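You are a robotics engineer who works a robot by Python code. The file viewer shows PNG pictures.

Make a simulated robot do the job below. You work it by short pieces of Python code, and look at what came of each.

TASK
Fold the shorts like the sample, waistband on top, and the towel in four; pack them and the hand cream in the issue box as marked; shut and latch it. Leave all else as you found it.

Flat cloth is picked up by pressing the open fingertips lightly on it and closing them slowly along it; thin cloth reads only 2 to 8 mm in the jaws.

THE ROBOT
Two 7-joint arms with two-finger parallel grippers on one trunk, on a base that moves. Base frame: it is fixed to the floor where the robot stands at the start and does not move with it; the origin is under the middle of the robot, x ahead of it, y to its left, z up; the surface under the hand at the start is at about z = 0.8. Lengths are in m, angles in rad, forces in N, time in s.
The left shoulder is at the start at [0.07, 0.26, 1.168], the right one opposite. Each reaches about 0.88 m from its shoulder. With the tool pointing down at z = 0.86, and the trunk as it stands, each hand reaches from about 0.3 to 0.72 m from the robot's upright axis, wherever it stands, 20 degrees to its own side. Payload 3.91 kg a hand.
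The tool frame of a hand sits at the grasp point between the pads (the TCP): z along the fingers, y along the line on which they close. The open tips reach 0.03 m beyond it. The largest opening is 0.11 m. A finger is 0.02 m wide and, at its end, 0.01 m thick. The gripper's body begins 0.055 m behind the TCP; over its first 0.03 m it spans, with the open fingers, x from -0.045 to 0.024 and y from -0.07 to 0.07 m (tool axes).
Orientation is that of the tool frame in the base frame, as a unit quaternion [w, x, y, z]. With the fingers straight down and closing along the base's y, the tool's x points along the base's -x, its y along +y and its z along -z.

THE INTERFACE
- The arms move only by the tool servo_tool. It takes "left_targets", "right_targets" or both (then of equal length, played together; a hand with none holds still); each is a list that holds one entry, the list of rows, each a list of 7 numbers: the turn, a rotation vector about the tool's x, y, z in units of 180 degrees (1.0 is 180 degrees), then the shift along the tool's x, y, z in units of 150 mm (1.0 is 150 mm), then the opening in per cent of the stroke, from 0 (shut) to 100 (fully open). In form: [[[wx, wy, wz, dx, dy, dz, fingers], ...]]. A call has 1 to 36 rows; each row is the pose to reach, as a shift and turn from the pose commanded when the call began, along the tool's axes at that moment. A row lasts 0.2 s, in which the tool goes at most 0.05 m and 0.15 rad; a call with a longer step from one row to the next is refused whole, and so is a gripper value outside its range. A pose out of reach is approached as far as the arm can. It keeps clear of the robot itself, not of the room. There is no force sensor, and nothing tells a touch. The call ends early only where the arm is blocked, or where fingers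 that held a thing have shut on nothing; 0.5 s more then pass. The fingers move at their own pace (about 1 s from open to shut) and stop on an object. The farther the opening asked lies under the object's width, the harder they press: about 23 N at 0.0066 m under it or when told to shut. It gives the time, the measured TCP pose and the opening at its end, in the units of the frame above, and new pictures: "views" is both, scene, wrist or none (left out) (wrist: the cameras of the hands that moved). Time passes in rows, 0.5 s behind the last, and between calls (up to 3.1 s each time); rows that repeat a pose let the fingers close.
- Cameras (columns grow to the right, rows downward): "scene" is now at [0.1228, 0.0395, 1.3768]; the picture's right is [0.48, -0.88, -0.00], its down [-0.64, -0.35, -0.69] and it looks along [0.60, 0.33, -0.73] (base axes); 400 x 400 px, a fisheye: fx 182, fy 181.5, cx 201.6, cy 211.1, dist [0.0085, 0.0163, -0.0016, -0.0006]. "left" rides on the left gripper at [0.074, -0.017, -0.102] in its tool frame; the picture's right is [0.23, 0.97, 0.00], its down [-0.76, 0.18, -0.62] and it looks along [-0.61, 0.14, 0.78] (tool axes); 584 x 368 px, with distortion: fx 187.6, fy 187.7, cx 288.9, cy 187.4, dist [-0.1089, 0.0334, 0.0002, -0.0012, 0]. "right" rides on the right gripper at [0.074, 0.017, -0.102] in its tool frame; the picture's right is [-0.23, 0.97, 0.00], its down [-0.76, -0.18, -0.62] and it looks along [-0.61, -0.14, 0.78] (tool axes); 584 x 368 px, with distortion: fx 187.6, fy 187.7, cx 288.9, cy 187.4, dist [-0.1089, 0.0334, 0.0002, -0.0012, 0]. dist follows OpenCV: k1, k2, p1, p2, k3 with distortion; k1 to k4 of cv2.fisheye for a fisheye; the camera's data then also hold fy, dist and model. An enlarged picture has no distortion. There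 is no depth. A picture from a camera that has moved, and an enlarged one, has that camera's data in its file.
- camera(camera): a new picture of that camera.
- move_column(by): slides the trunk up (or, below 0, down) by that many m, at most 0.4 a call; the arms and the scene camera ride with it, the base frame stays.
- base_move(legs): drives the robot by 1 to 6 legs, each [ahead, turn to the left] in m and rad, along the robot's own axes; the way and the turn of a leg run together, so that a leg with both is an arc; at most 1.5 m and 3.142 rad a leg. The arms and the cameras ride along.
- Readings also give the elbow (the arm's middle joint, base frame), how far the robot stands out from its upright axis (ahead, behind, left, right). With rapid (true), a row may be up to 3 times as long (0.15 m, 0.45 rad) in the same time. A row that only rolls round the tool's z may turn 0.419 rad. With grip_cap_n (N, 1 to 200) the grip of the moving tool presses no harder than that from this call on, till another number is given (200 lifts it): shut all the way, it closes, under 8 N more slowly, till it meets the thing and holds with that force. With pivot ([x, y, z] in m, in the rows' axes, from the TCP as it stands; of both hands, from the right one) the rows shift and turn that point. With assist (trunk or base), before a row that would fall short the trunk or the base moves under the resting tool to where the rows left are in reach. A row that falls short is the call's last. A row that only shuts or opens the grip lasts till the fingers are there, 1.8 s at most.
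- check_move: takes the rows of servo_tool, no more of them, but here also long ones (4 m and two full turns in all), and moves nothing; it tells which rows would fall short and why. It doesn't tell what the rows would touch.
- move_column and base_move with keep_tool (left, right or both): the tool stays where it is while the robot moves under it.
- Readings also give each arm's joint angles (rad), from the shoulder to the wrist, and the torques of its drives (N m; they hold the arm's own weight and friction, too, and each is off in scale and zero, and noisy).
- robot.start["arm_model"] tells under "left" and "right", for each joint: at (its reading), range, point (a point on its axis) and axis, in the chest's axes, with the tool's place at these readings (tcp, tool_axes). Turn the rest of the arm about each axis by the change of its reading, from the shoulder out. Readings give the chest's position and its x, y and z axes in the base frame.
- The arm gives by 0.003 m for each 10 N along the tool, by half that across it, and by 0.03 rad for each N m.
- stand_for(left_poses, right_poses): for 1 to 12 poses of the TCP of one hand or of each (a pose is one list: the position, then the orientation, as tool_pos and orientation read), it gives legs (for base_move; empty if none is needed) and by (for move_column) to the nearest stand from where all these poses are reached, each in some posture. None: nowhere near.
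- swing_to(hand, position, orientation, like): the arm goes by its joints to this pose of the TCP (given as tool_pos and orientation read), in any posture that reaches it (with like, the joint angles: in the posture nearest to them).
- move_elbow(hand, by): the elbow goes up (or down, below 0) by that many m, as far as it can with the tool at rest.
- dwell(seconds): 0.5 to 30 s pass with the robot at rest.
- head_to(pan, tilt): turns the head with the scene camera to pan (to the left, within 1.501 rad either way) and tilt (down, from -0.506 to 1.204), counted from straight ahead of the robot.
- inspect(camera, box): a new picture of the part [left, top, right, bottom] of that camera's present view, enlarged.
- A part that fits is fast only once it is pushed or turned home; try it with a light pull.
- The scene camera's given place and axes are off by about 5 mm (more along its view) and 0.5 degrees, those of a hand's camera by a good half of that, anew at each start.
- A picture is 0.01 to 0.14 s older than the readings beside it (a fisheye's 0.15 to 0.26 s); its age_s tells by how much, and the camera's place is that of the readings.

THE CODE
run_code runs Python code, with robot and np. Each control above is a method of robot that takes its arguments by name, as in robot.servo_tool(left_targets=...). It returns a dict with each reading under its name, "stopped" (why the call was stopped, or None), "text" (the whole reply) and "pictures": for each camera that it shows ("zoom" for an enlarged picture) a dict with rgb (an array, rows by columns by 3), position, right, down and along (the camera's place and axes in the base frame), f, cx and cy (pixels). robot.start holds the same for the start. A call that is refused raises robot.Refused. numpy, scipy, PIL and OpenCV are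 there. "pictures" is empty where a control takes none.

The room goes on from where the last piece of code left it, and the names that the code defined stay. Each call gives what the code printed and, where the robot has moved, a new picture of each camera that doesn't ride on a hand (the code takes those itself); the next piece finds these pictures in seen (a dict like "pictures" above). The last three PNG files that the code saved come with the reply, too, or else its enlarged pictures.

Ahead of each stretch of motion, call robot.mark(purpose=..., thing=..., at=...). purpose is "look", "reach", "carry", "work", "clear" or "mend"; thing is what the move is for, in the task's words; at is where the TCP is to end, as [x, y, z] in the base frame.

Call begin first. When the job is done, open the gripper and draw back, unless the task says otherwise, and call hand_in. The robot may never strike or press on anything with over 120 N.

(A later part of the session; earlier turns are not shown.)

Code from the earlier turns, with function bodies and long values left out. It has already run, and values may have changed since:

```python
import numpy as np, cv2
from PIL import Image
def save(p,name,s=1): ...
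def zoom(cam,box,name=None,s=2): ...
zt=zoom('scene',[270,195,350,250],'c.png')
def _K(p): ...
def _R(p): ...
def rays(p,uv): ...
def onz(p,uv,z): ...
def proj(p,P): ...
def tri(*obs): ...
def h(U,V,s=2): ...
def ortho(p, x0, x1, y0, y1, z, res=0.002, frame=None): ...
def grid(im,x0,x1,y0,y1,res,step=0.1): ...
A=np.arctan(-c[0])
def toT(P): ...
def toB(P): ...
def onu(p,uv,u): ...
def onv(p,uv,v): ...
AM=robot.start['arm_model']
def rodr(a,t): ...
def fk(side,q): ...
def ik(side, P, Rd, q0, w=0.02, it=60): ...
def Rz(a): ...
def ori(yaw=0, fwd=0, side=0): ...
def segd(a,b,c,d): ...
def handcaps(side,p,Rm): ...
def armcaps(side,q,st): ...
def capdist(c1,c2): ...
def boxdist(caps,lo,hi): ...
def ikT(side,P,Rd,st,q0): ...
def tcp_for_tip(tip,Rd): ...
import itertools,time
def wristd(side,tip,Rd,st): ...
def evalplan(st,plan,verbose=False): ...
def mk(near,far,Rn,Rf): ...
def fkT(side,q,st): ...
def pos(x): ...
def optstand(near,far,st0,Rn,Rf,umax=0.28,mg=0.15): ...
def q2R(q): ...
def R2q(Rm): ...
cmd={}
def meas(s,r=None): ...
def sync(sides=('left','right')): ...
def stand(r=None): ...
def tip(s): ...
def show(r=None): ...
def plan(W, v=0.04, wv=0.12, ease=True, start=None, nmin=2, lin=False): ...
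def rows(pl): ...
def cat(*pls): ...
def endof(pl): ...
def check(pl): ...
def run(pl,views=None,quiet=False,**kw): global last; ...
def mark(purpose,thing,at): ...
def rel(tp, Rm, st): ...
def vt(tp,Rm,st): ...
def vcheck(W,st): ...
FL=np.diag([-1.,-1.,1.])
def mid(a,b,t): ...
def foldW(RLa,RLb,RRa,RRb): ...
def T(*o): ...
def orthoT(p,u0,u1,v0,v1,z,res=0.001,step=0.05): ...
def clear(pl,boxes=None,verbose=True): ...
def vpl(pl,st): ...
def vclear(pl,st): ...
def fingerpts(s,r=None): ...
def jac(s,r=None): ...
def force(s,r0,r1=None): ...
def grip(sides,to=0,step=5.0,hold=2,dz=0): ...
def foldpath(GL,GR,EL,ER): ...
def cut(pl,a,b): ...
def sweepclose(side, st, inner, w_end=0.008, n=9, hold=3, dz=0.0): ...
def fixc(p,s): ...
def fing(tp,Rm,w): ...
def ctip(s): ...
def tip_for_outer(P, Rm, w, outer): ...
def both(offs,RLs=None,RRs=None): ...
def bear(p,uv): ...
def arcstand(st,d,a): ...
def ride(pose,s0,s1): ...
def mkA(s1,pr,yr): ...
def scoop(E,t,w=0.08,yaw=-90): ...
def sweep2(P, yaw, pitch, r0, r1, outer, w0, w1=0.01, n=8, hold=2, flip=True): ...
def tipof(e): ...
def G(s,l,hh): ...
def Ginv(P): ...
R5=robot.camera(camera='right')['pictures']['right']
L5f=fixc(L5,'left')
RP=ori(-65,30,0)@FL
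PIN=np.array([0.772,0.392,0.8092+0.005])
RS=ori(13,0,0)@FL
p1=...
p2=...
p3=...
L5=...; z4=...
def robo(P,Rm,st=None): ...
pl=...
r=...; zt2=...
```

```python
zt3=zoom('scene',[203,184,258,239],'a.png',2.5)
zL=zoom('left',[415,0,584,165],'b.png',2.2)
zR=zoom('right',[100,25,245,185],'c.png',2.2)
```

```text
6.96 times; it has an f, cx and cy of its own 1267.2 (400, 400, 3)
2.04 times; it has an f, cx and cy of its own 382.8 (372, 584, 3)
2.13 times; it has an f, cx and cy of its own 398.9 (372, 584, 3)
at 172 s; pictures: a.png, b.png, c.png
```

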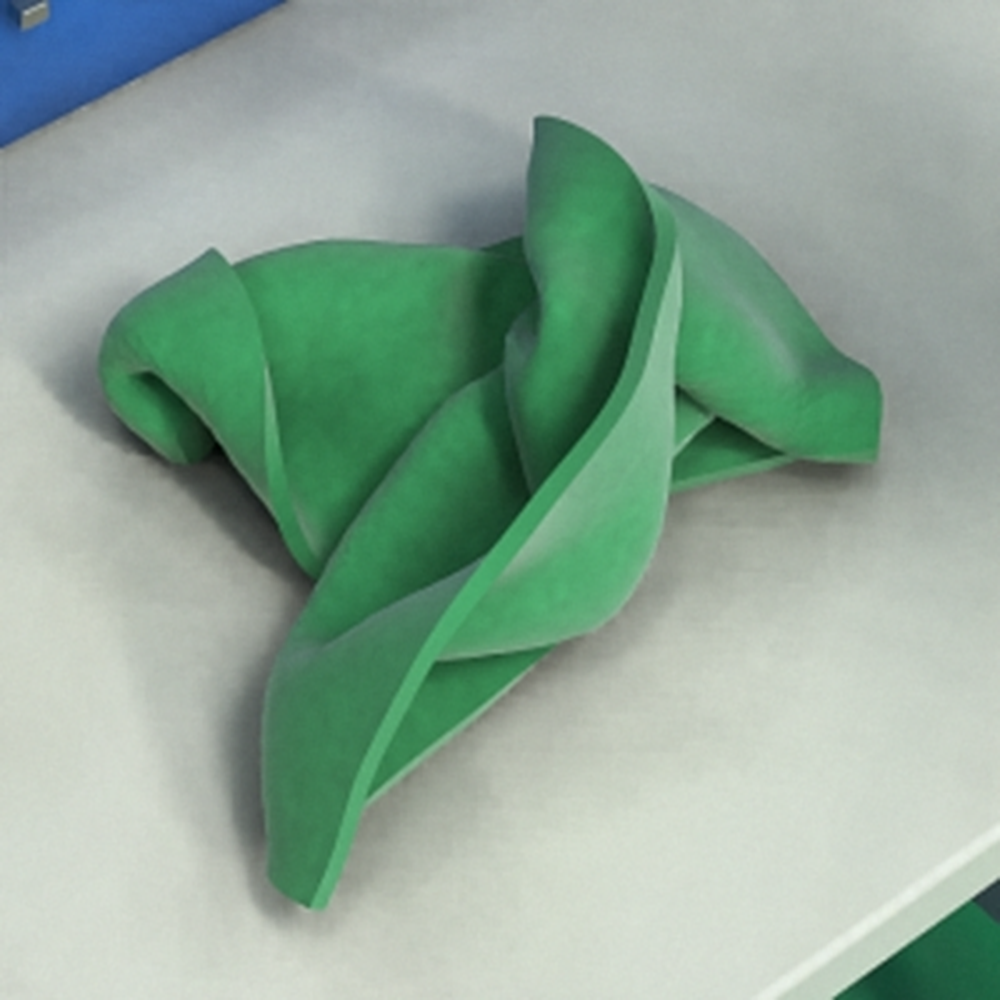

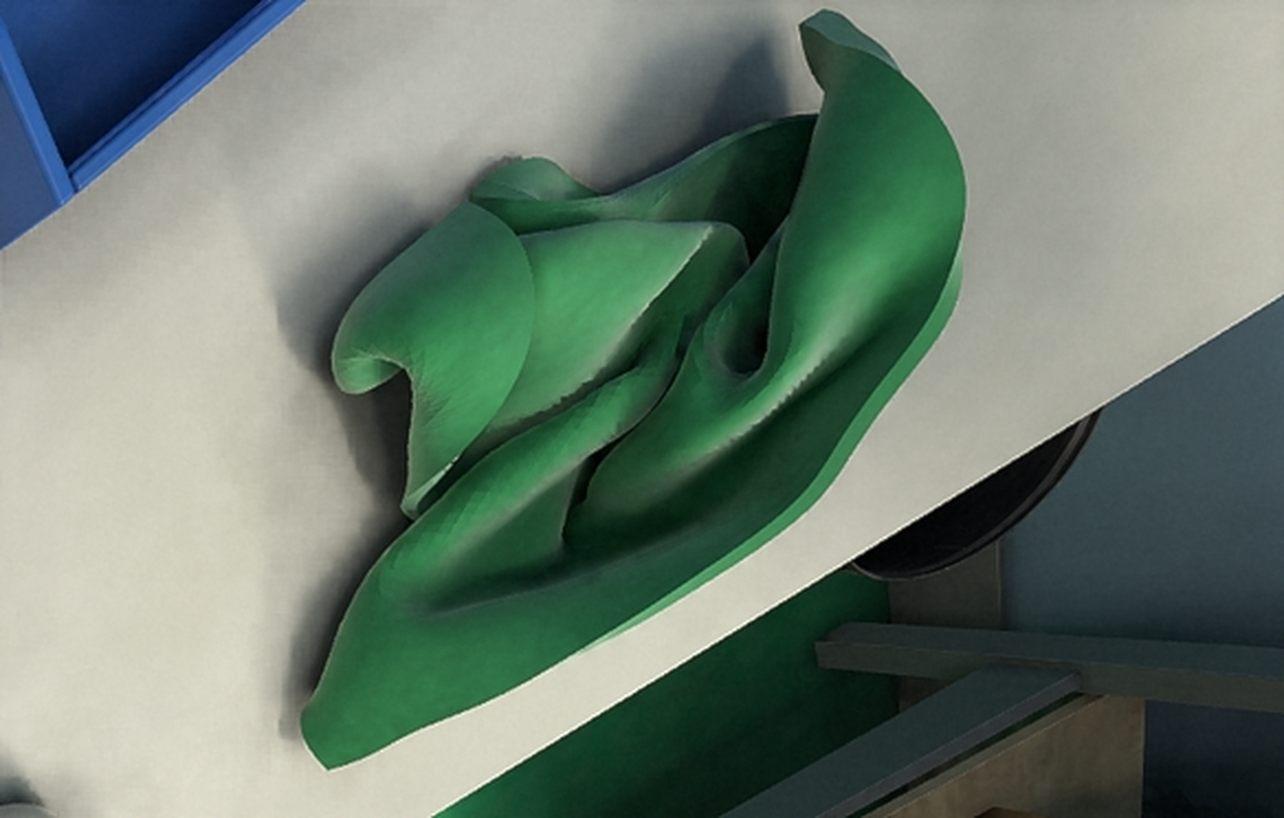

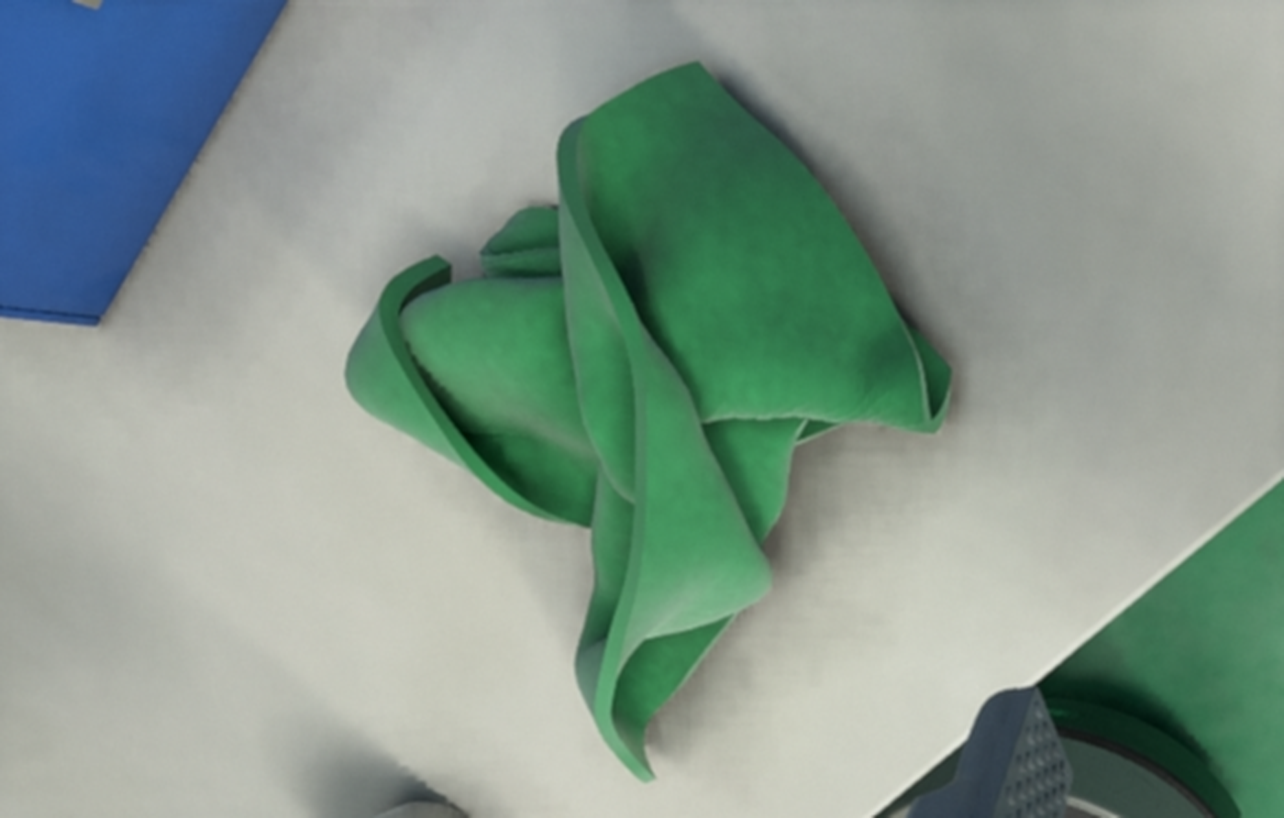

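```python
zLf=fixc(zL,'left'); zRf=fixc(zR,'right')
def hh(U,V,s): return h(U,V,s)
print('A',T((zt3,h(320,908,2.5)),(zLf,h(330,770,2.2)),(zRf,h(650,780,2.2))))
print('A2',T((zt3,h(272,880,2.5)),(zLf,h(303,728,2.2))))
for rr in ((585,117),(700,62),(560,150)):
  for ll in ((800,25),(825,10)):
    print('B',rr,ll,T((zt3,h(537,117,2.5)),(zLf,h(*ll,2.2)),(zRf,h(*rr,2.2))))
print('B scene/left',T((zt3,h(537,117,2.5)),(zLf,h(800,25,2.2))),T((zt3,h(537,117,2.5)),(zt,h(553,322))))
print('C',T((zt3,h(213,250,2.5)),(zLf,h(470,200,2.2)),(zRf,h(440,258,2.2))))
print('D',T((zt3,h(877,461,2.5)),(zRf,h(937,432,2.2))))
def mark_pts(p,P,s,name):
    im=np.array(Image.fromarray(p['rgb']).resize((int(p['rgb'].shape[1]*s),int(p['rgb'].shape[0]*s)),Image.LANCZOS))
    for i,uv in enumerate(proj(p,toB(np.array(P)))):
        if np.isfinite(uv).all(): c=tuple(int(v) for v in (uv+.5)*s); cv2.circle(im,c,4,(255,0,0),-1); cv2.putText(im,str(i),(c[0]+5,c[1]),0,.6,(255,255,0),2)
    save(im,name)
d=toT(rays(zRf,h(700,62,2.2))[0]); o=toT(zRf['position']); Ps=[o+d*(z-o[2])/d[2] for z in (0.81,0.83,0.85,0.87,0.89)]
d=toT(rays(zRf,h(585,117,2.2))[0]); Ps+=[o+d*(z-o[2])/d[2] for z in (0.85,0.87,0.89)]
print(np.array(Ps)); mark_pts(zt3,Ps,2,'a.png'); mark_pts(zLf,Ps,1.8,'b.png')
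```

```text
A (array([ 0.5281, -0.4226,  0.8168]), [0.0041, 0.0034, 0.002])
A2 (array([ 0.5449, -0.4238,  0.808 ]), [0.0025, 0.0025])
B (585, 117) (800, 25) (array([ 0.6564, -0.5869,  0.8355]), [0.0091, 0.0064, 0.0068])
B (585, 117) (825, 10) (array([ 0.656 , -0.5876,  0.8374]), [0.0074, 0.0056, 0.0074])
B (700, 62) (800, 25) (array([ 0.6585, -0.608 ,  0.8164]), [0.0131, 0.0058, 0.0089])
B (700, 62) (825, 10) (array([ 0.6581, -0.6086,  0.8185]), [0.0124, 0.0039, 0.0095])
B (560, 150) (800, 25) (array([ 0.6545, -0.5803,  0.8411]), [0.0109, 0.0092, 0.0097])
B (560, 150) (825, 10) (array([ 0.6541, -0.581 ,  0.8429]), [0.0092, 0.009, 0.0103])
B scene/left (array([ 0.6602, -0.5947,  0.8304]), [0.0063, 0.0063]) (array([ 0.6494, -0.5844,  0.8534]), [0.0001, 0.0001])
C (array([ 0.6744, -0.5126,  0.8208]), [0.0074, 0.0032, 0.0055])
D (array([ 0.5433, -0.5985,  0.8215]), [0.0023, 0.0023])
[[ 0.6527 -0.6111  0.81  ]
 [ 0.6409 -0.6158  0.83  ]
 [ 0.6291 -0.6204  0.85  ]
 [ 0.6173 -0.6251  0.87  ]
 [ 0.6054 -0.6298  0.89  ]
 [ 0.6411 -0.5883  0.85  ]
 [ 0.6284 -0.5954  0.87  ]
 [ 0.6156 -0.6025  0.89  ]]
at 172 s; pictures: a.png, b.png
```

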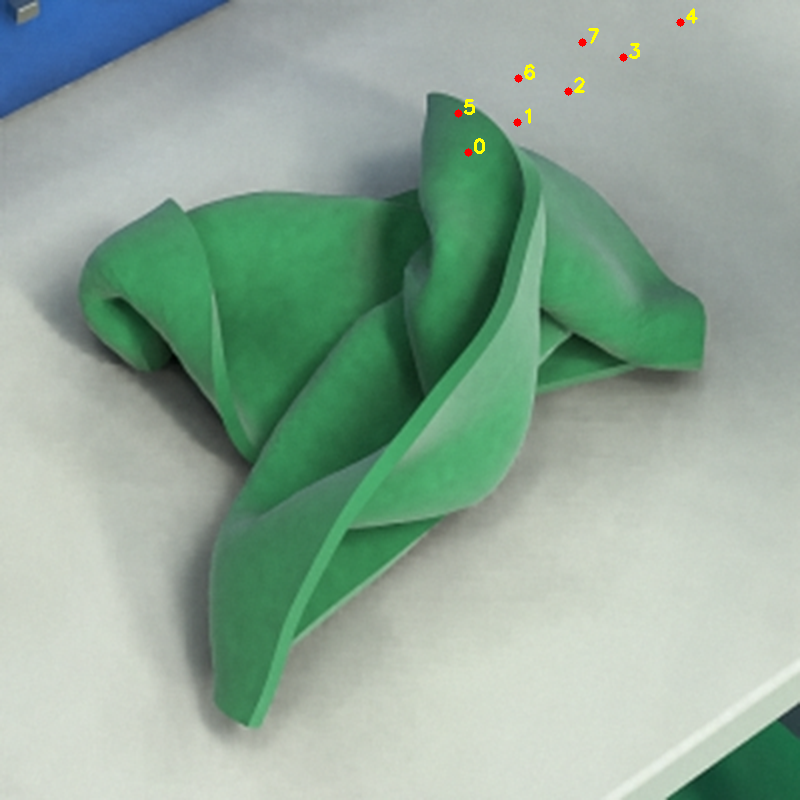

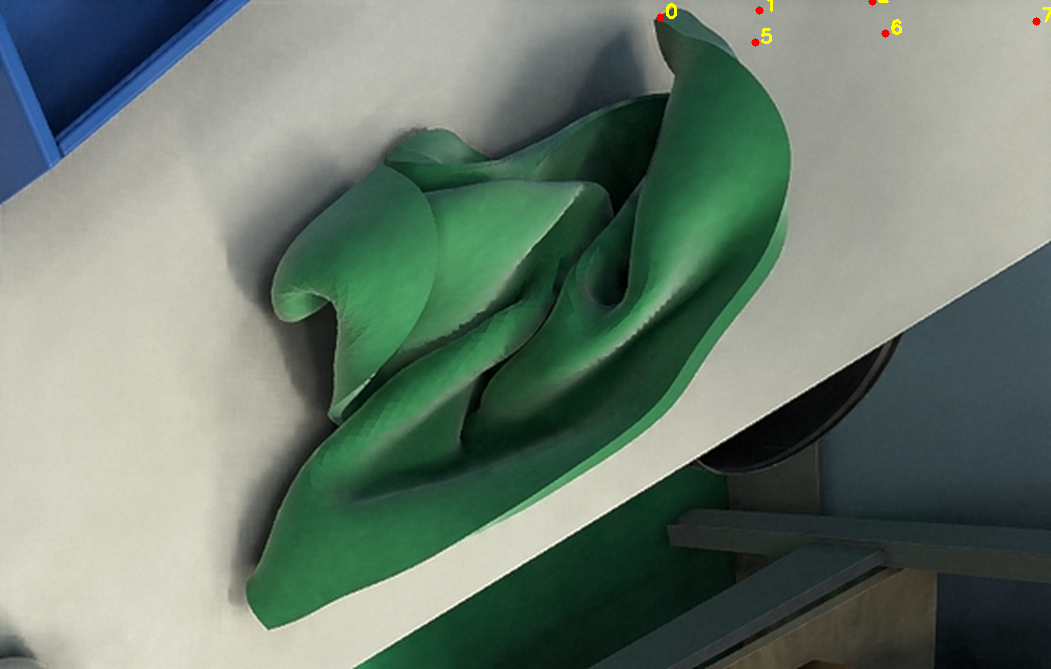

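```python
def curve3d(p1,P1,p2,P2):
    P2=np.array(P2,float); t=np.r_[0,np.cumsum(np.linalg.norm(np.diff(P2,axis=0),axis=1))]; tt=np.linspace(0,t[-1],400); Q=np.c_[np.interp(tt,t,P2[:,0]),np.interp(tt,t,P2[:,1])]
    d2=rays(p2,Q); out=[]
    for uv in P1:
        d1=rays(p1,uv)[0]; n=np.cross(d1,np.array(p2['position'])-p1['position']); n/=np.linalg.norm(n); i=np.abs(d2@n).argmin(); X,e=tri((p1,uv),(p2,Q[i])); out.append(np.r_[toT(X),e[0],tt[i]/t[-1]])
    return np.array(out)
hem1=[h(*p,2.5) for p in ((320,908),(345,830),(375,755),(430,655),(490,565),(560,480),(630,380),(665,270),(650,200),(600,140),(540,117))]
hemR=[h(*p,2.2) for p in ((650,780),(608,735),(603,700),(622,630),(638,540),(640,440),(638,350),(610,280),(575,210),(565,150),(585,117))]
print(curve3d(zt3,hem1,zR,hemR))
print(curve3d(zt3,hem1,zt,[h(*p) for p in ((322,506),(360,472),(400,452),(450,432),(510,415),(560,400),(592,378),(596,355),(580,330),(553,321))]))
```

```text
[[ 0.5291 -0.4242  0.8217  0.      0.0125]
 [ 0.5355 -0.4347  0.8329  0.0001  0.0501]
 [ 0.5405 -0.4453  0.8444  0.      0.0852]
 [ 0.5485 -0.4652  0.8532  0.      0.1529]
 [ 0.5581 -0.4895  0.8541  0.      0.2556]
 [ 0.5612 -0.5096  0.864   0.      0.3208]
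 [ 0.5676 -0.5327  0.8737  0.      0.4185]
 [ 0.5847 -0.5583  0.8756  0.      0.5915]
 [ 0.602  -0.5704  0.8748  0.0001  0.7343]
 [ 0.6253 -0.5785  0.8692  0.      0.9023]
 [ 0.6457 -0.5848  0.8516  0.0037  1.    ]]
[[ 0.5193 -0.4135  0.8454  0.      0.0401]
 [ 0.5215 -0.4192  0.8652  0.      0.1378]
 [ 0.5334 -0.4373  0.8601  0.      0.2005]
 [ 0.5435 -0.4593  0.8638  0.      0.3108]
 [ 0.5505 -0.4802  0.8695  0.      0.4236]
 [ 0.4813 -0.407   1.0205  0.      0.9624]
 [ 0.5645 -0.5286  0.8795  0.      0.6767]
 [ 0.5851 -0.5589  0.8749  0.      0.7794]
 [ 0.5992 -0.5668  0.8794  0.      0.8471]
 [ 0.6236 -0.5764  0.8718  0.      0.9173]
 [ 0.6474 -0.5831  0.8558  0.      0.995 ]]
at 172 s; pictures: none, as the robot has not moved
```

```python
print(curve3d(zt3,[h(*p,2.5) for p in ((655,187),(700,212),(760,265),(830,345),(875,385))],zR,[h(*p,2.2) for p in ((700,62),(800,160),(860,245),(905,320),(950,372))]))
print(curve3d(zt3,[h(*p,2.5) for p in ((680,387),(720,417),(790,458))],zR,[h(*p,2.2) for p in ((640,420),(705,422),(805,418),(870,424),(935,432))]))
RA1=ori(-63,18)@FL; GA=np.array([0.540,-0.438,0.812])
RB1=ori(90,12)@FL; GB=np.array([0.645,-0.607,0.803])
for RB1 in (ori(90,12)@FL,ori(90,12)):
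  for dh in (0,0.15,0.25):
    pl=plan({'left':[((0.62,-0.37,0.95),mid(cmd['left'][1],RA1,.6),45),(GA+[0,0,0.06],RA1,45),(GA,None,None)],'right':[((0.57,-0.66,0.95),mid(cmd['right'][1],RB1,.6),45),(GB+[0,0,0.08],RB1,40),(GB,None,None)]})
    st=stand()+[0,0,dh,0]; vclear(pl,st); check(vpl(pl,st))
```

```text
[[ 0.634  -0.6132  0.8257  0.      0.1203]
 [ 0.6212 -0.6153  0.8269  0.      0.2556]
 [ 0.6013 -0.6156  0.8259  0.      0.4787]
 [ 0.5748 -0.612   0.8247  0.      0.7619]
 [ 0.5601 -0.6114  0.8251  0.      0.9048]]
[[ 0.574  -0.5593  0.847   0.      0.3308]
 [ 0.5681 -0.5681  0.8364  0.      0.5138]
 [ 0.5563 -0.5811  0.8246  0.      0.7694]]
   err 0.0 arms 0.085 shelf [0.486 0.345 0.335 0.322 0.291]
21 rows: every row is in reach
   err 0.0 arms 0.085 shelf [0.501 0.345 0.335 0.322 0.291]
21 rows: every row is in reach
   err 0.0 arms 0.085 shelf [0.51  0.345 0.335 0.322 0.291]
21 rows: every row is in reach
   err 0.0 arms 0.104 shelf [0.471 0.345 0.335 0.306 0.421]
15 rows: every row is in reach
   err 0.0 arms 0.104 shelf [0.507 0.345 0.335 0.306 0.421]
15 rows: every row is in reach
   err 0.0 arms 0.104 shelf [0.518 0.345 0.335 0.306 0.421]
15 rows: every row is in reach
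at 172 s; pictures: scene
```

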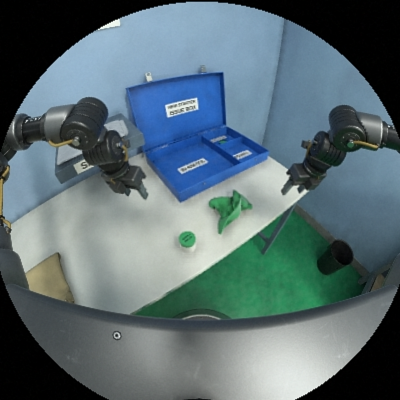

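```python
print('jar top',T((zt2,h(45,690)),(zt,h(117,393))))
JAR=np.array([0.562,-0.307])
def handpts(side,p,Rm,w=0.05):
    g=np.array(list(itertools.product(np.linspace(-.045,.024,5),np.linspace(-.07,.07,9),np.linspace(-.12,-.055,4))))
    f=np.array(list(itertools.product((-.01,.01),(-w/2-.012,-w/2,w/2,w/2+.012),np.linspace(-.055,.03,7))))
    c=np.array(list(itertools.product((.05,.074,.098),(-.025,.025),(-.125,-.102,-.085))))+[0,-.017 if side=='left' else .017,0]
    return p+np.r_[g,f,c]@Rm.T
def jardist(P,c=None,r=0.028,top=0.86):
    c=JAR if c is None else c; return np.hypot(pos(np.linalg.norm(P[:,:2]-c,axis=1)-r),pos(P[:,2]-top)).min()
GA=np.array([0.543,-0.436,0.8135])
for y_,t_ in ((-40,50),(-40,40),(-45,35),(-35,45),(-30,45)):
    Rm=ori(y_,t_)@FL; print(y_,t_,jardist(handpts('left',tcp_for_tip(GA,Rm),Rm)).round(3))
RA1=ori(-42,38)@FL; RB1=ori(-21,8)@FL; GB=np.array([0.618,-0.576,0.853])
pa=plan({'left':[((0.57,-0.34,0.96),mid(cmd['left'][1],RA1,.7),45),(GA+[-0.02,0.016,0.055],RA1,45)],'right':[((0.56,-0.61,0.96),mid(cmd['right'][1],RB1,.7),40),(GB+[-0.005,0,0.05],RB1,36)]})
print(min(jardist(handpts('left',p,Rm)) for p,Rm,o in pa['left'])); clear(pa); r=check(pa)
if 'every row' in r['text']:
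    r=run(pa,views='wrist'); L6=r['pictures']['left']; R6=r['pictures']['right']
    zL=zoom('left',[170,30,430,220],'a.png',2); zR=zoom('right',[160,30,420,220],'b.png',2)
```

```text
jar top (array([ 0.558 , -0.3031,  0.8725]), [0.0013, 0.0013])
-40 50 0.013
-40 40 0.014
-45 35 0.008
-35 45 0.02
-30 45 0.028
0.0473513659487894
ik err 0.0137 arms 0.087 at 10 boxes [0.129] at [0] of 11
11 rows: every row is in reach
t 174.4 stopped None stand [ 0.1983 -0.1025 -0.622   1.1694]
  left tip [ 0.5231 -0.4199  0.8682] err [ 0.   0.1 -0.3] z [ 0.46 -0.41 -0.79] y [-0.67 -0.74 -0.  ] w 0.051 el [ 0.57 -0.27  1.25]
    q [ 1.84 -0.41 -2.03  1.97 -1.4  -0.49  0.76] tq [17.51, 4.51, 4.73, -0.14, -1.0, -0.57, 0.07]
  right tip [ 0.6126 -0.5751  0.9031] err [-0.5  0.9  0.1] z [ 0.13 -0.05 -0.99] y [-0.35 -0.94 -0.  ] w 0.0416 el [ 0.36 -0.62  1.28]
    q [ 1.92  0.24 -2.14  1.51 -1.02  0.24 -0.55] tq [24.29, 1.66, 7.15, -3.22, 0.11, -0.32, -0.02]
1.79 times; it has an f, cx and cy of its own 336.0 (372, 584, 3)
1.80 times; it has an f, cx and cy of its own 336.8 (372, 584, 3)
at 174 s; pictures: scene, a.png, b.png
```

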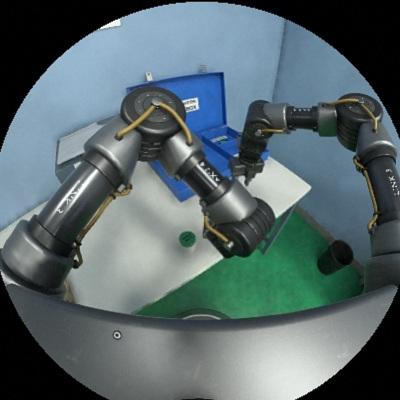

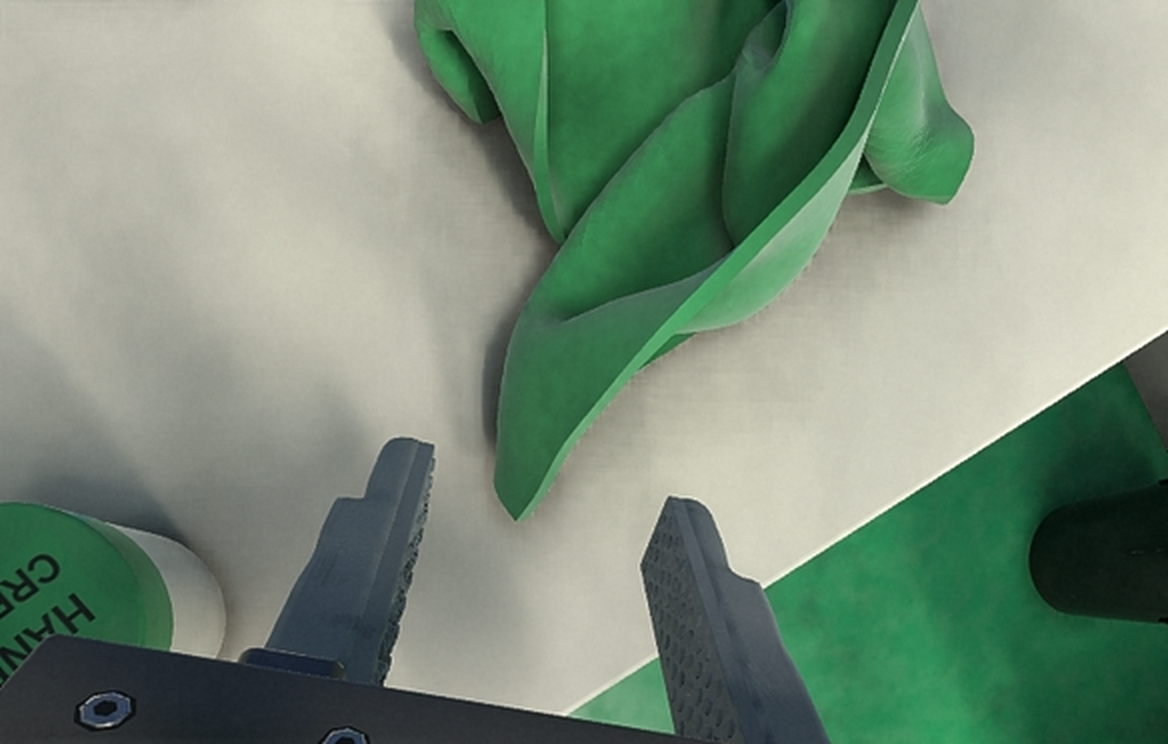

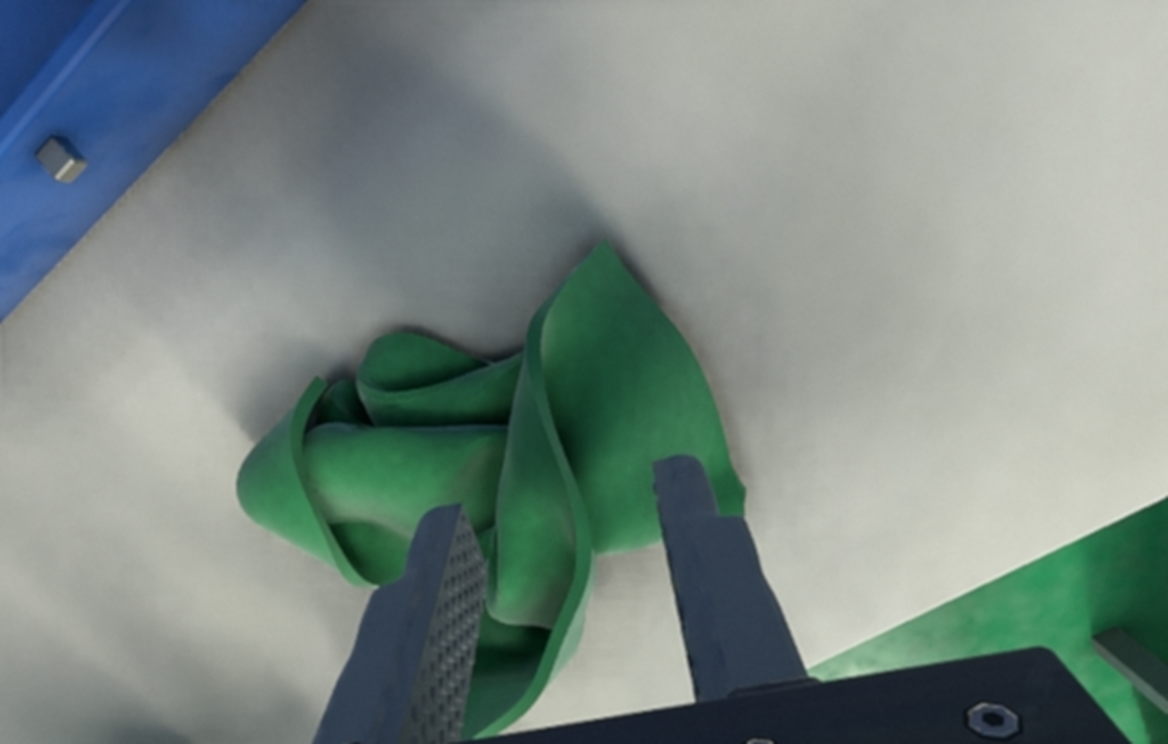

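```python
zL2=fixc(zL,'left'); zR2=fixc(zR,'right')
print('A',T((zL2,h(517,520)),(zt3,h(320,908,2.5))),T((zL2,h(517,520)),(zRf,h(650,780,2.2))))
print('B',T((zR2,h(604,240)),(zRf,h(700,62,2.2))))
print(curve3d(zR2,[h(*p) for p in ((545,310),(535,350),(542,400),(560,450),(580,520),(580,590))],zt3,hem1))
print(curve3d(zL2,[h(*p) for p in ((517,520),(565,450),(620,385),(690,305),(780,220))],zRf,hemR))
print('jar',toT(onz(zL2,[h(170,620),h(20,503),h(120,550)],0.8725)), toT(onz(zt2,[h(118,690),h(45,620),h(48,760)],0.8725)))
for y_,t_ in ((-42,38),(-35,35),(-30,35),(-30,25),(-25,30),(-35,15)):
    Rm=ori(y_,t_)@FL; pl=plan({'left':[(GA,Rm,45)]}); print(y_,t_,jardist(handpts('left',tcp_for_tip(GA,Rm),Rm),np.array([0.558,-0.303]),0.028,0.873).round(3),end=' '); check(pl)
```

```text
A (array([ 0.5264, -0.4189,  0.8304]), [0.0016, 0.0016]) (array([ 0.5276, -0.4203,  0.8133]), [0.0008, 0.0008])
B (array([ 0.653 , -0.6109,  0.8095]), [0.0001, 0.0001])
[[ 0.6401 -0.5644  0.6415  0.      0.2281]
 [ 0.6286 -0.5524  0.6693  0.      0.2381]
 [ 0.6143 -0.5528  0.732   0.      0.3684]
 [ 0.6205 -0.5762  0.8712  0.      0.9173]
 [ 0.6027 -0.5706  0.8747  0.      0.8521]
 [ 0.5852 -0.5589  0.875   0.      0.7744]]
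[[ 0.5285 -0.4204  0.8133  0.0002  0.0075]
 [ 0.5369 -0.4389  0.8333  0.0001  0.0602]
 [ 0.5424 -0.4559  0.8483  0.0001  0.1078]
 [ 0.5491 -0.4783  0.8568  0.0001  0.1805]
 [ 0.5539 -0.5031  0.8659  0.      0.2632]]
jar [[ 0.544  -0.3395  0.8725]
 [ 0.5781 -0.3282  0.8725]
 [ 0.5609 -0.339   0.8725]] [[ 0.5412 -0.326   0.8725]
 [ 0.5828 -0.3205  0.8725]
 [ 0.5324 -0.2893  0.8725]]
-42 38 0.011 4 rows: every row is in reach
-35 35 0.02 4 rows: every row is in reach
-30 35 0.025 4 rows: every row is in reach
-30 25 0.026 5 rows: every row is in reach
-25 30 0.031 5 rows: every row is in reach
-35 15 0.022 6 rows: every row is in reach
at 174 s; pictures: scene
```

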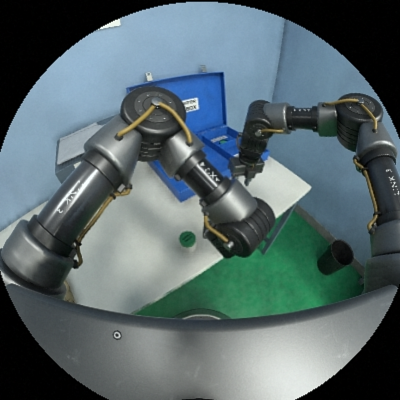

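```python
RA1=ori(-33,33)@FL; GA=np.array([0.543,-0.435,0.8095]); GB=np.array([0.621,-0.5765,0.851])
pa=plan({'left':[(GA,RA1,42)],'right':[(GB,RB1,32)]},v=0.02)
pc={s:[(pa[s][-1][0],pa[s][-1][1],o) for o in (14.,0.,0.)] for s in AM}
print(min(jardist(handpts('left',p,Rm),np.array([0.556,-0.305]),0.033,0.873) for p,Rm,o in pa['left']))
mark('reach','towel',pa['left'][-1][0])
r=run(cat(pa,pc),views='wrist')
zL=zoom('left',[170,30,430,220],'a.png',1.5); zR=zoom('right',[160,30,420,220],'b.png',1.5)
```

```text
0.013515848136265362
t 181.9 stopped None stand [ 0.1984 -0.1027 -0.6221  1.1694]
  left tip [ 0.5434 -0.4347  0.8088] err [ 0.3  0.1 -0.7] z [ 0.46 -0.29 -0.84] y [-0.54 -0.84 -0.01] w 0.0041 el [ 0.58 -0.27  1.2 ]
    q [ 1.69 -0.4  -2.1   1.72 -1.32 -0.44  0.65] tq [18.54, 2.29, 4.75, -0.98, -0.84, -0.44, 0.07]
  right tip [ 0.6207 -0.5761  0.8509] err [-0.3  0.4 -0.1] z [ 0.13 -0.05 -0.99] y [-0.36 -0.93  0.  ] w 0.0027 el [ 0.37 -0.61  1.24]
    q [ 1.81  0.21 -2.17  1.44 -0.98  0.19 -0.58] tq [24.56, 1.05, 6.81, -2.83, 0.16, -0.27, -0.03]
1.79 times; it has an f, cx and cy of its own 336.0 (372, 584, 3)
1.80 times; it has an f, cx and cy of its own 336.8 (372, 584, 3)
at 182 s; pictures: scene, a.png, b.png
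```

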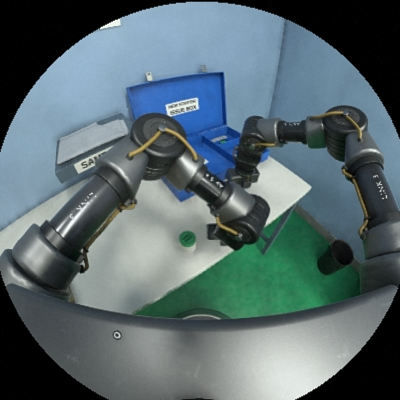

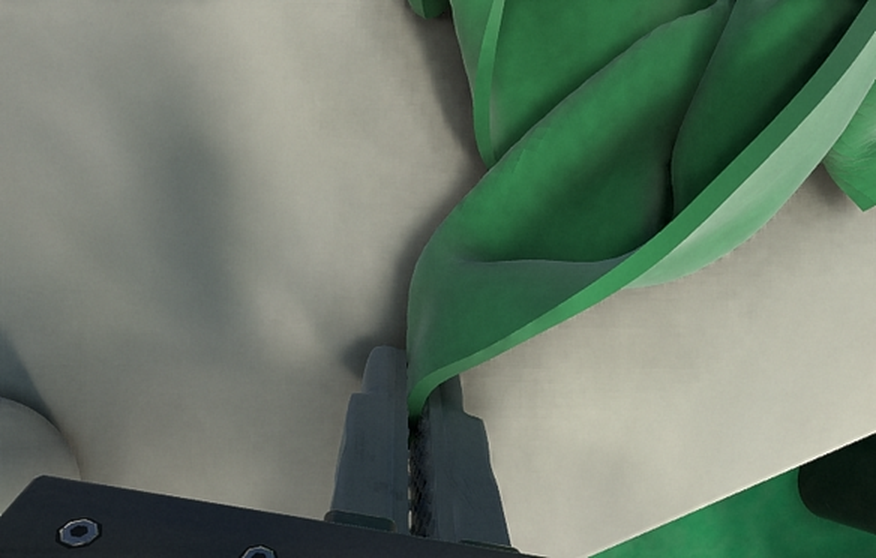

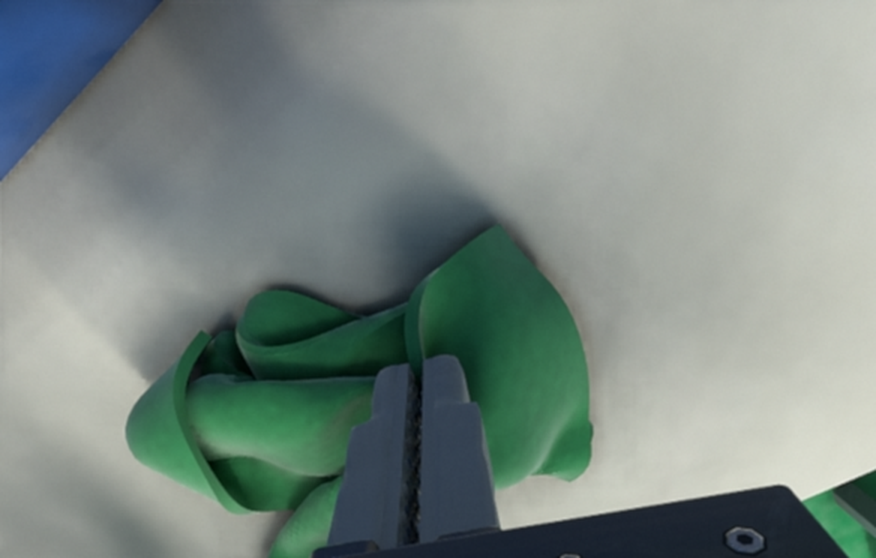

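```python
RH=ori(-90,0,40)@FL
for zt_ in (1.21,1.19,1.17):
    eL=robo([0.55,0.088,zt_],RH); eR=robo([0.55,-0.094,zt_],RH)
    tl,tr=ctip('left'),ctip('right')
    pl=plan({'left':[(tl+[0.003,-0.002,0.08],mid(cmd['left'][1],eL[1],.12),None),(tl+[0.05,0.03,0.24],mid(cmd['left'][1],eL[1],.55),None),(*eL,None)],
             'right':[(tr+[0,0,0.05],mid(cmd['right'][1],eR[1],.12),None),(tr+[-0.005,0.01,0.205],mid(cmd['right'][1],eR[1],.55),None),(*eR,None)]},v=0.04,wv=0.13)
    print([round(float(np.linalg.norm(tipof(a)-tipof(b))),3) for a,b in zip(pl['left'],pl['right'])]); clear(pl); r=check(pl)
    if 'every row' in r['text']: break
if 'every row' in r['text']:
    mark('work','towel',pl['left'][-1][0])
    r=run(pl,views='wrist'); L6=r['pictures']['left']; R6=r['pictures']['right']; save(L6,'a.png',1.5); save(R6,'b.png',1.5)
    z4=zoom('scene',[130,80,290,240],'c.png')
```

```text
[0.165, 0.162, 0.159, 0.158, 0.158, 0.158, 0.159, 0.161, 0.163, 0.164, 0.164, 0.164, 0.165, 0.167, 0.173, 0.179, 0.182]
ik err 0.0001 arms 0.026 at 13 boxes [0.235] at [16] of 17
17 rows: every row is in reach
t 186.0 stopped None stand [ 0.1985 -0.1027 -0.6221  1.17  ]
  left tip [ 0.6972 -0.352   1.21  ] err [ 0.5 -0.5  0. ] z [ 0.52 -0.37 -0.77] y [-0.62  0.44 -0.64] w 0.0038 el [ 0.61 -0.02  1.48]
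    q [ 2.56  0.2  -1.93  1.92 -1.2   0.17 -1.44] tq [15.77, 3.17, 4.35, -5.72, -0.31, -0.81, 0.08]
  right tip [ 0.5911 -0.5001  1.2097] err [ 0.5 -0.5 -0.4] z [ 0.52 -0.38 -0.76] y [-0.62  0.45 -0.64] w 0.0027 el [ 0.25 -0.53  1.48]
    q [ 2.56  0.22 -1.93  1.93 -1.2   0.16  1.69] tq [15.48, 2.41, 5.28, -5.25, -0.34, -0.95, 0.01]
1.91 times; it has an f, cx and cy of its own 347.6 (400, 400, 3)
at 187 s; pictures: scene, a.png, b.png, c.png
```

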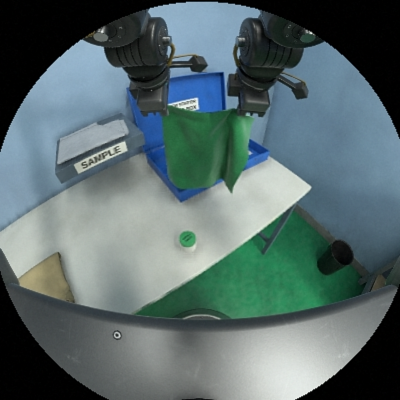

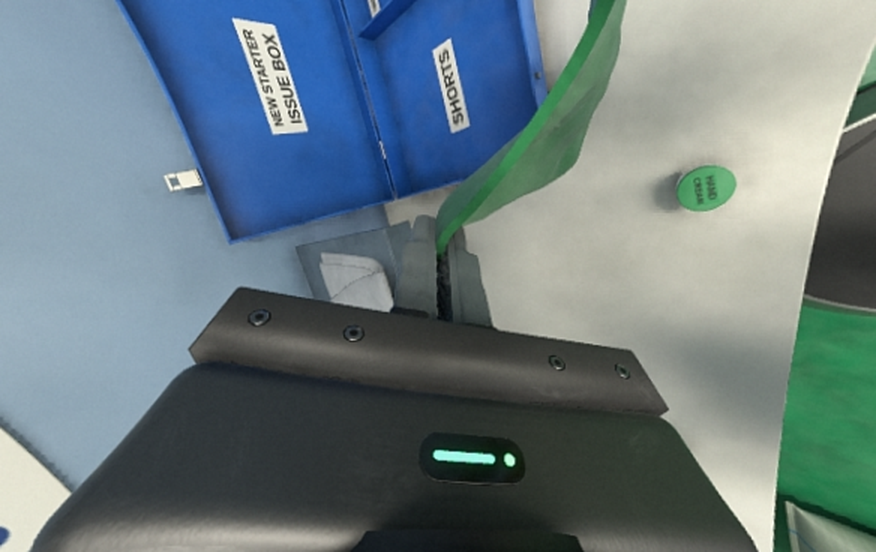

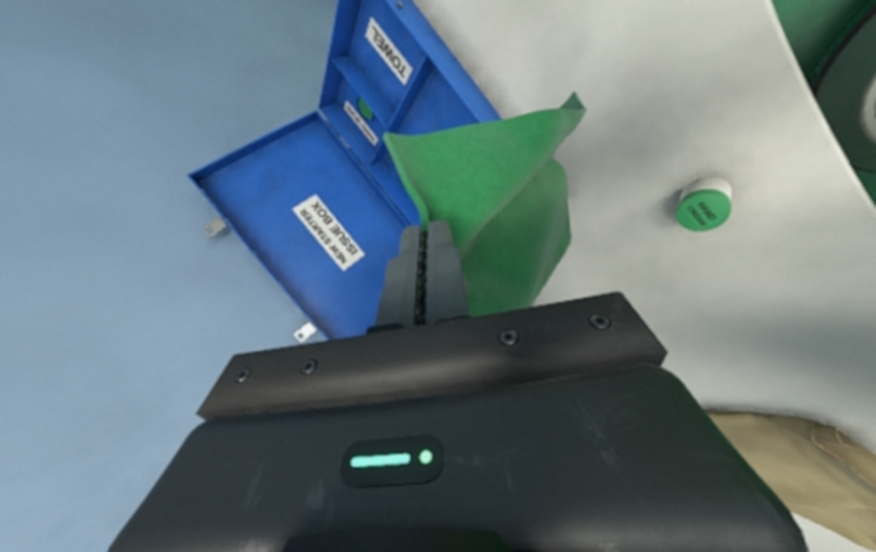

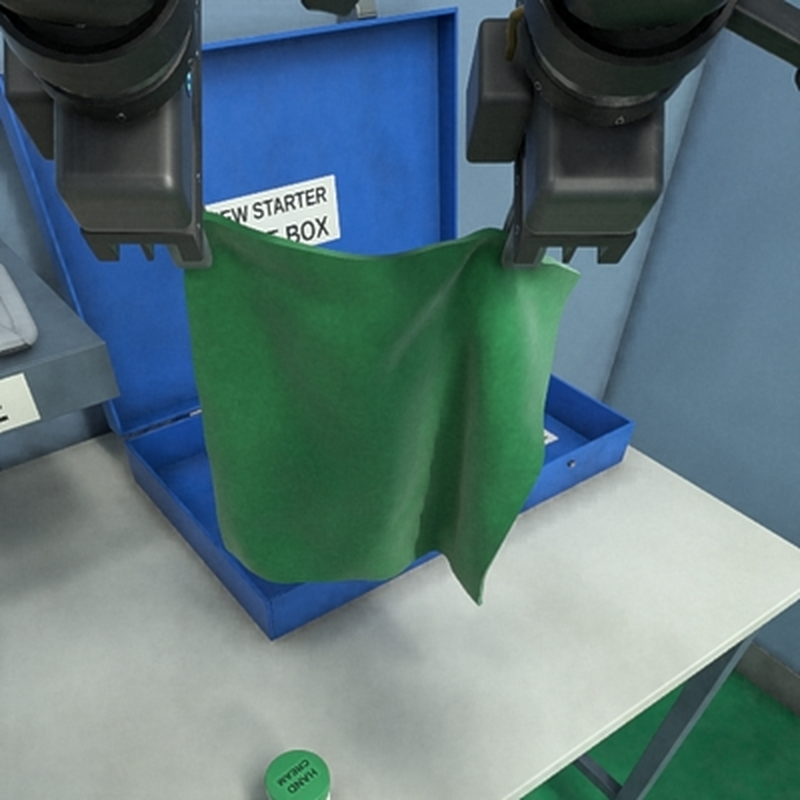

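```python
R6f=fixc(R6,'right')
cB=T((z4,h(580,273)),(R6f,h(384,134,1.5))); cD=T((z4,h(480,604)),(R6f,h(575,94,1.5))); print(cB,cD,np.linalg.norm(cB[0]-cD[0]),np.linalg.norm(cB[0]-ctip('right')))
S3=robot.camera(camera='scene')['pictures']['scene']
save(grid(ortho(S3,-1.0,1.0,-2.0,0.4,0.0,res=0.003,frame=((0,0),A)),-1.0,1.0,-2.0,0.4,0.003,0.2),'a.png')
zz2=zoom('scene',[270,170,400,330],'b.png')
```

```text
(array([ 0.5957, -0.5633,  1.1858]), [0.0009, 0.0009]) (array([ 0.5945, -0.5274,  0.9166]), [0.0028, 0.0028]) 0.27166698193017064 0.06839508146227954
0.87 times; it has an f, cx and cy of its own 158.2 (400, 400, 3)
at 189 s; pictures: a.png, b.png
```

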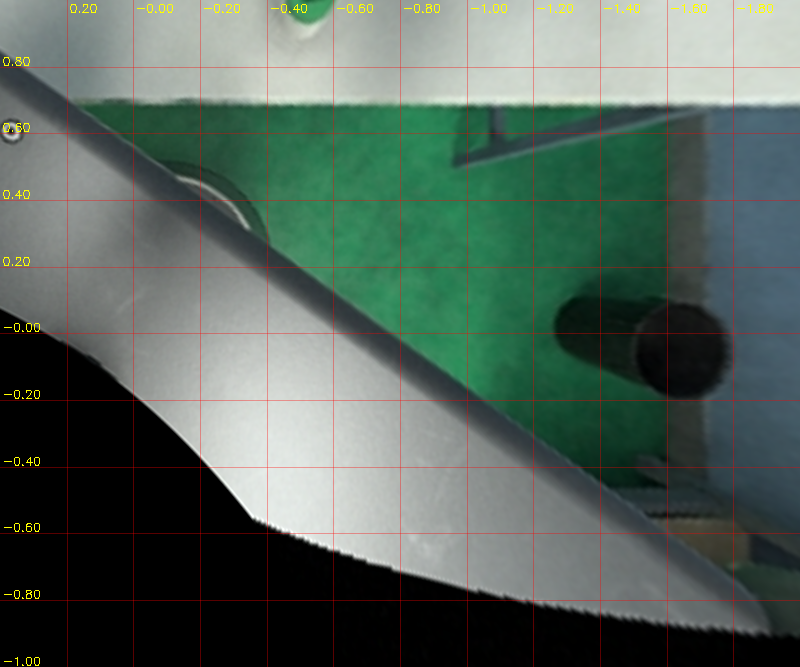

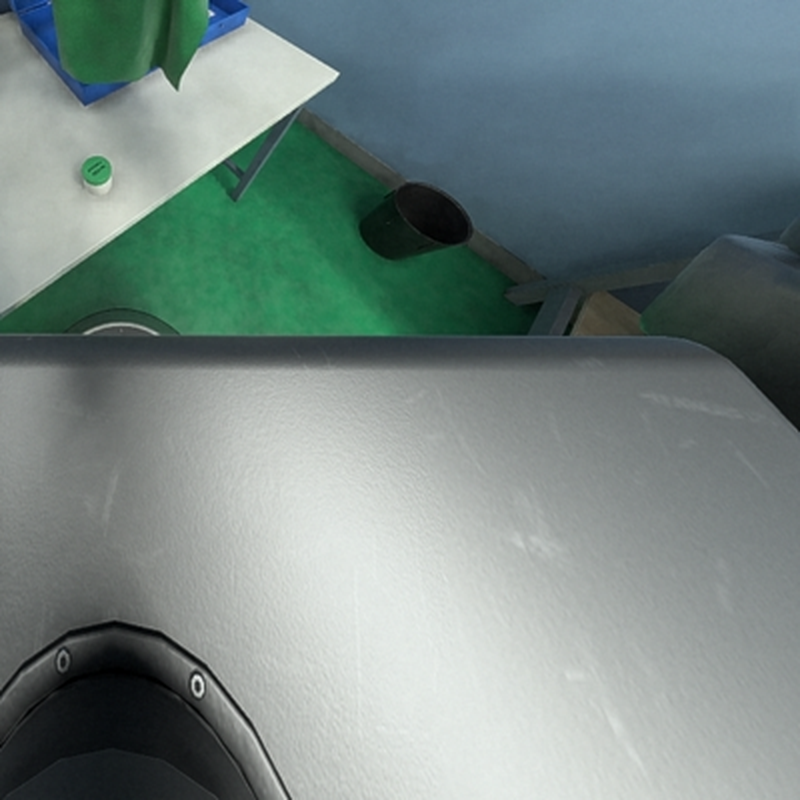

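```python
s0=stand(); s1=s0+[0,0,0.16-s0[2],0]
def rb(x,y,z,lean,st,fw=0): return robo([x,y,z],ori(-90,fw,lean)@FL,st)
def drape(st,start=None):
    pts=[(0.63,1.16,40),(0.655,1.095,40),(0.57,1.02,34),(0.46,0.93,24),(0.39,0.875,18)]
    return plan({'left':[(*rb(x,0.098,z,l,st,8),None) for x,z,l in pts],'right':[(*rb(x,-0.097,z,l,st,-5),None) for x,z,l in pts]},v=0.03,start=start)
stt={s:ride((*cmd[s],0),s0,s1) for s in AM}
pl=drape(s1,stt); vclear(pl,s1); r=check(vpl(pl,s1))
if 'every row' in r['text']:
    mark('work','towel',pl['left'][-1][0])
    last=robot.base_move(legs=[[0.0,float(s1[2]-s0[2])]]); sync(); STT=stand()
    r=run(drape(STT),views='wrist'); L6=r['pictures']['left']; R6=r['pictures']['right']; save(L6,'a.png',1.5); save(R6,'b.png',1.5)
    z4=zoom('scene',[140,160,280,290],'c.png')
```

```text
err 0.0 arms 0.037 shelf [0.262 0.191 0.116 0.096 0.117]
19 rows: every row is in reach
t 196.2 stopped None stand [ 0.1985 -0.1024  0.1684  1.1698]
  left tip [0.5663 0.0585 0.8747] err [-0.5 -0.2 -0.4] z [ 0.33 -0.09 -0.94] y [-0.94 -0.16 -0.31] w 0.0035 el [0.57 0.24 1.3 ]
    q [ 1.96  0.11 -2.15  2.47 -1.01 -0.47 -0.94] tq [18.92, 2.53, 4.01, 0.38, -0.28, -0.2, -0.03]
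  right tip [ 0.5989 -0.1333  0.8745] err [-0.7  0.1 -0.5] z [ 0.29  0.14 -0.95] y [-0.94 -0.16 -0.31] w 0.0027 el [ 0.66 -0.28  1.3 ]
    q [ 1.97  0.06 -2.13  2.46 -1.07 -0.42  2.27] tq [16.8, 2.27, 4.49, -0.02, -0.6, -0.27, -0.08]
2.54 times; it has an f, cx and cy of its own 462.0 (400, 400, 3)
at 196 s; pictures: scene, a.png, b.png, c.png
```

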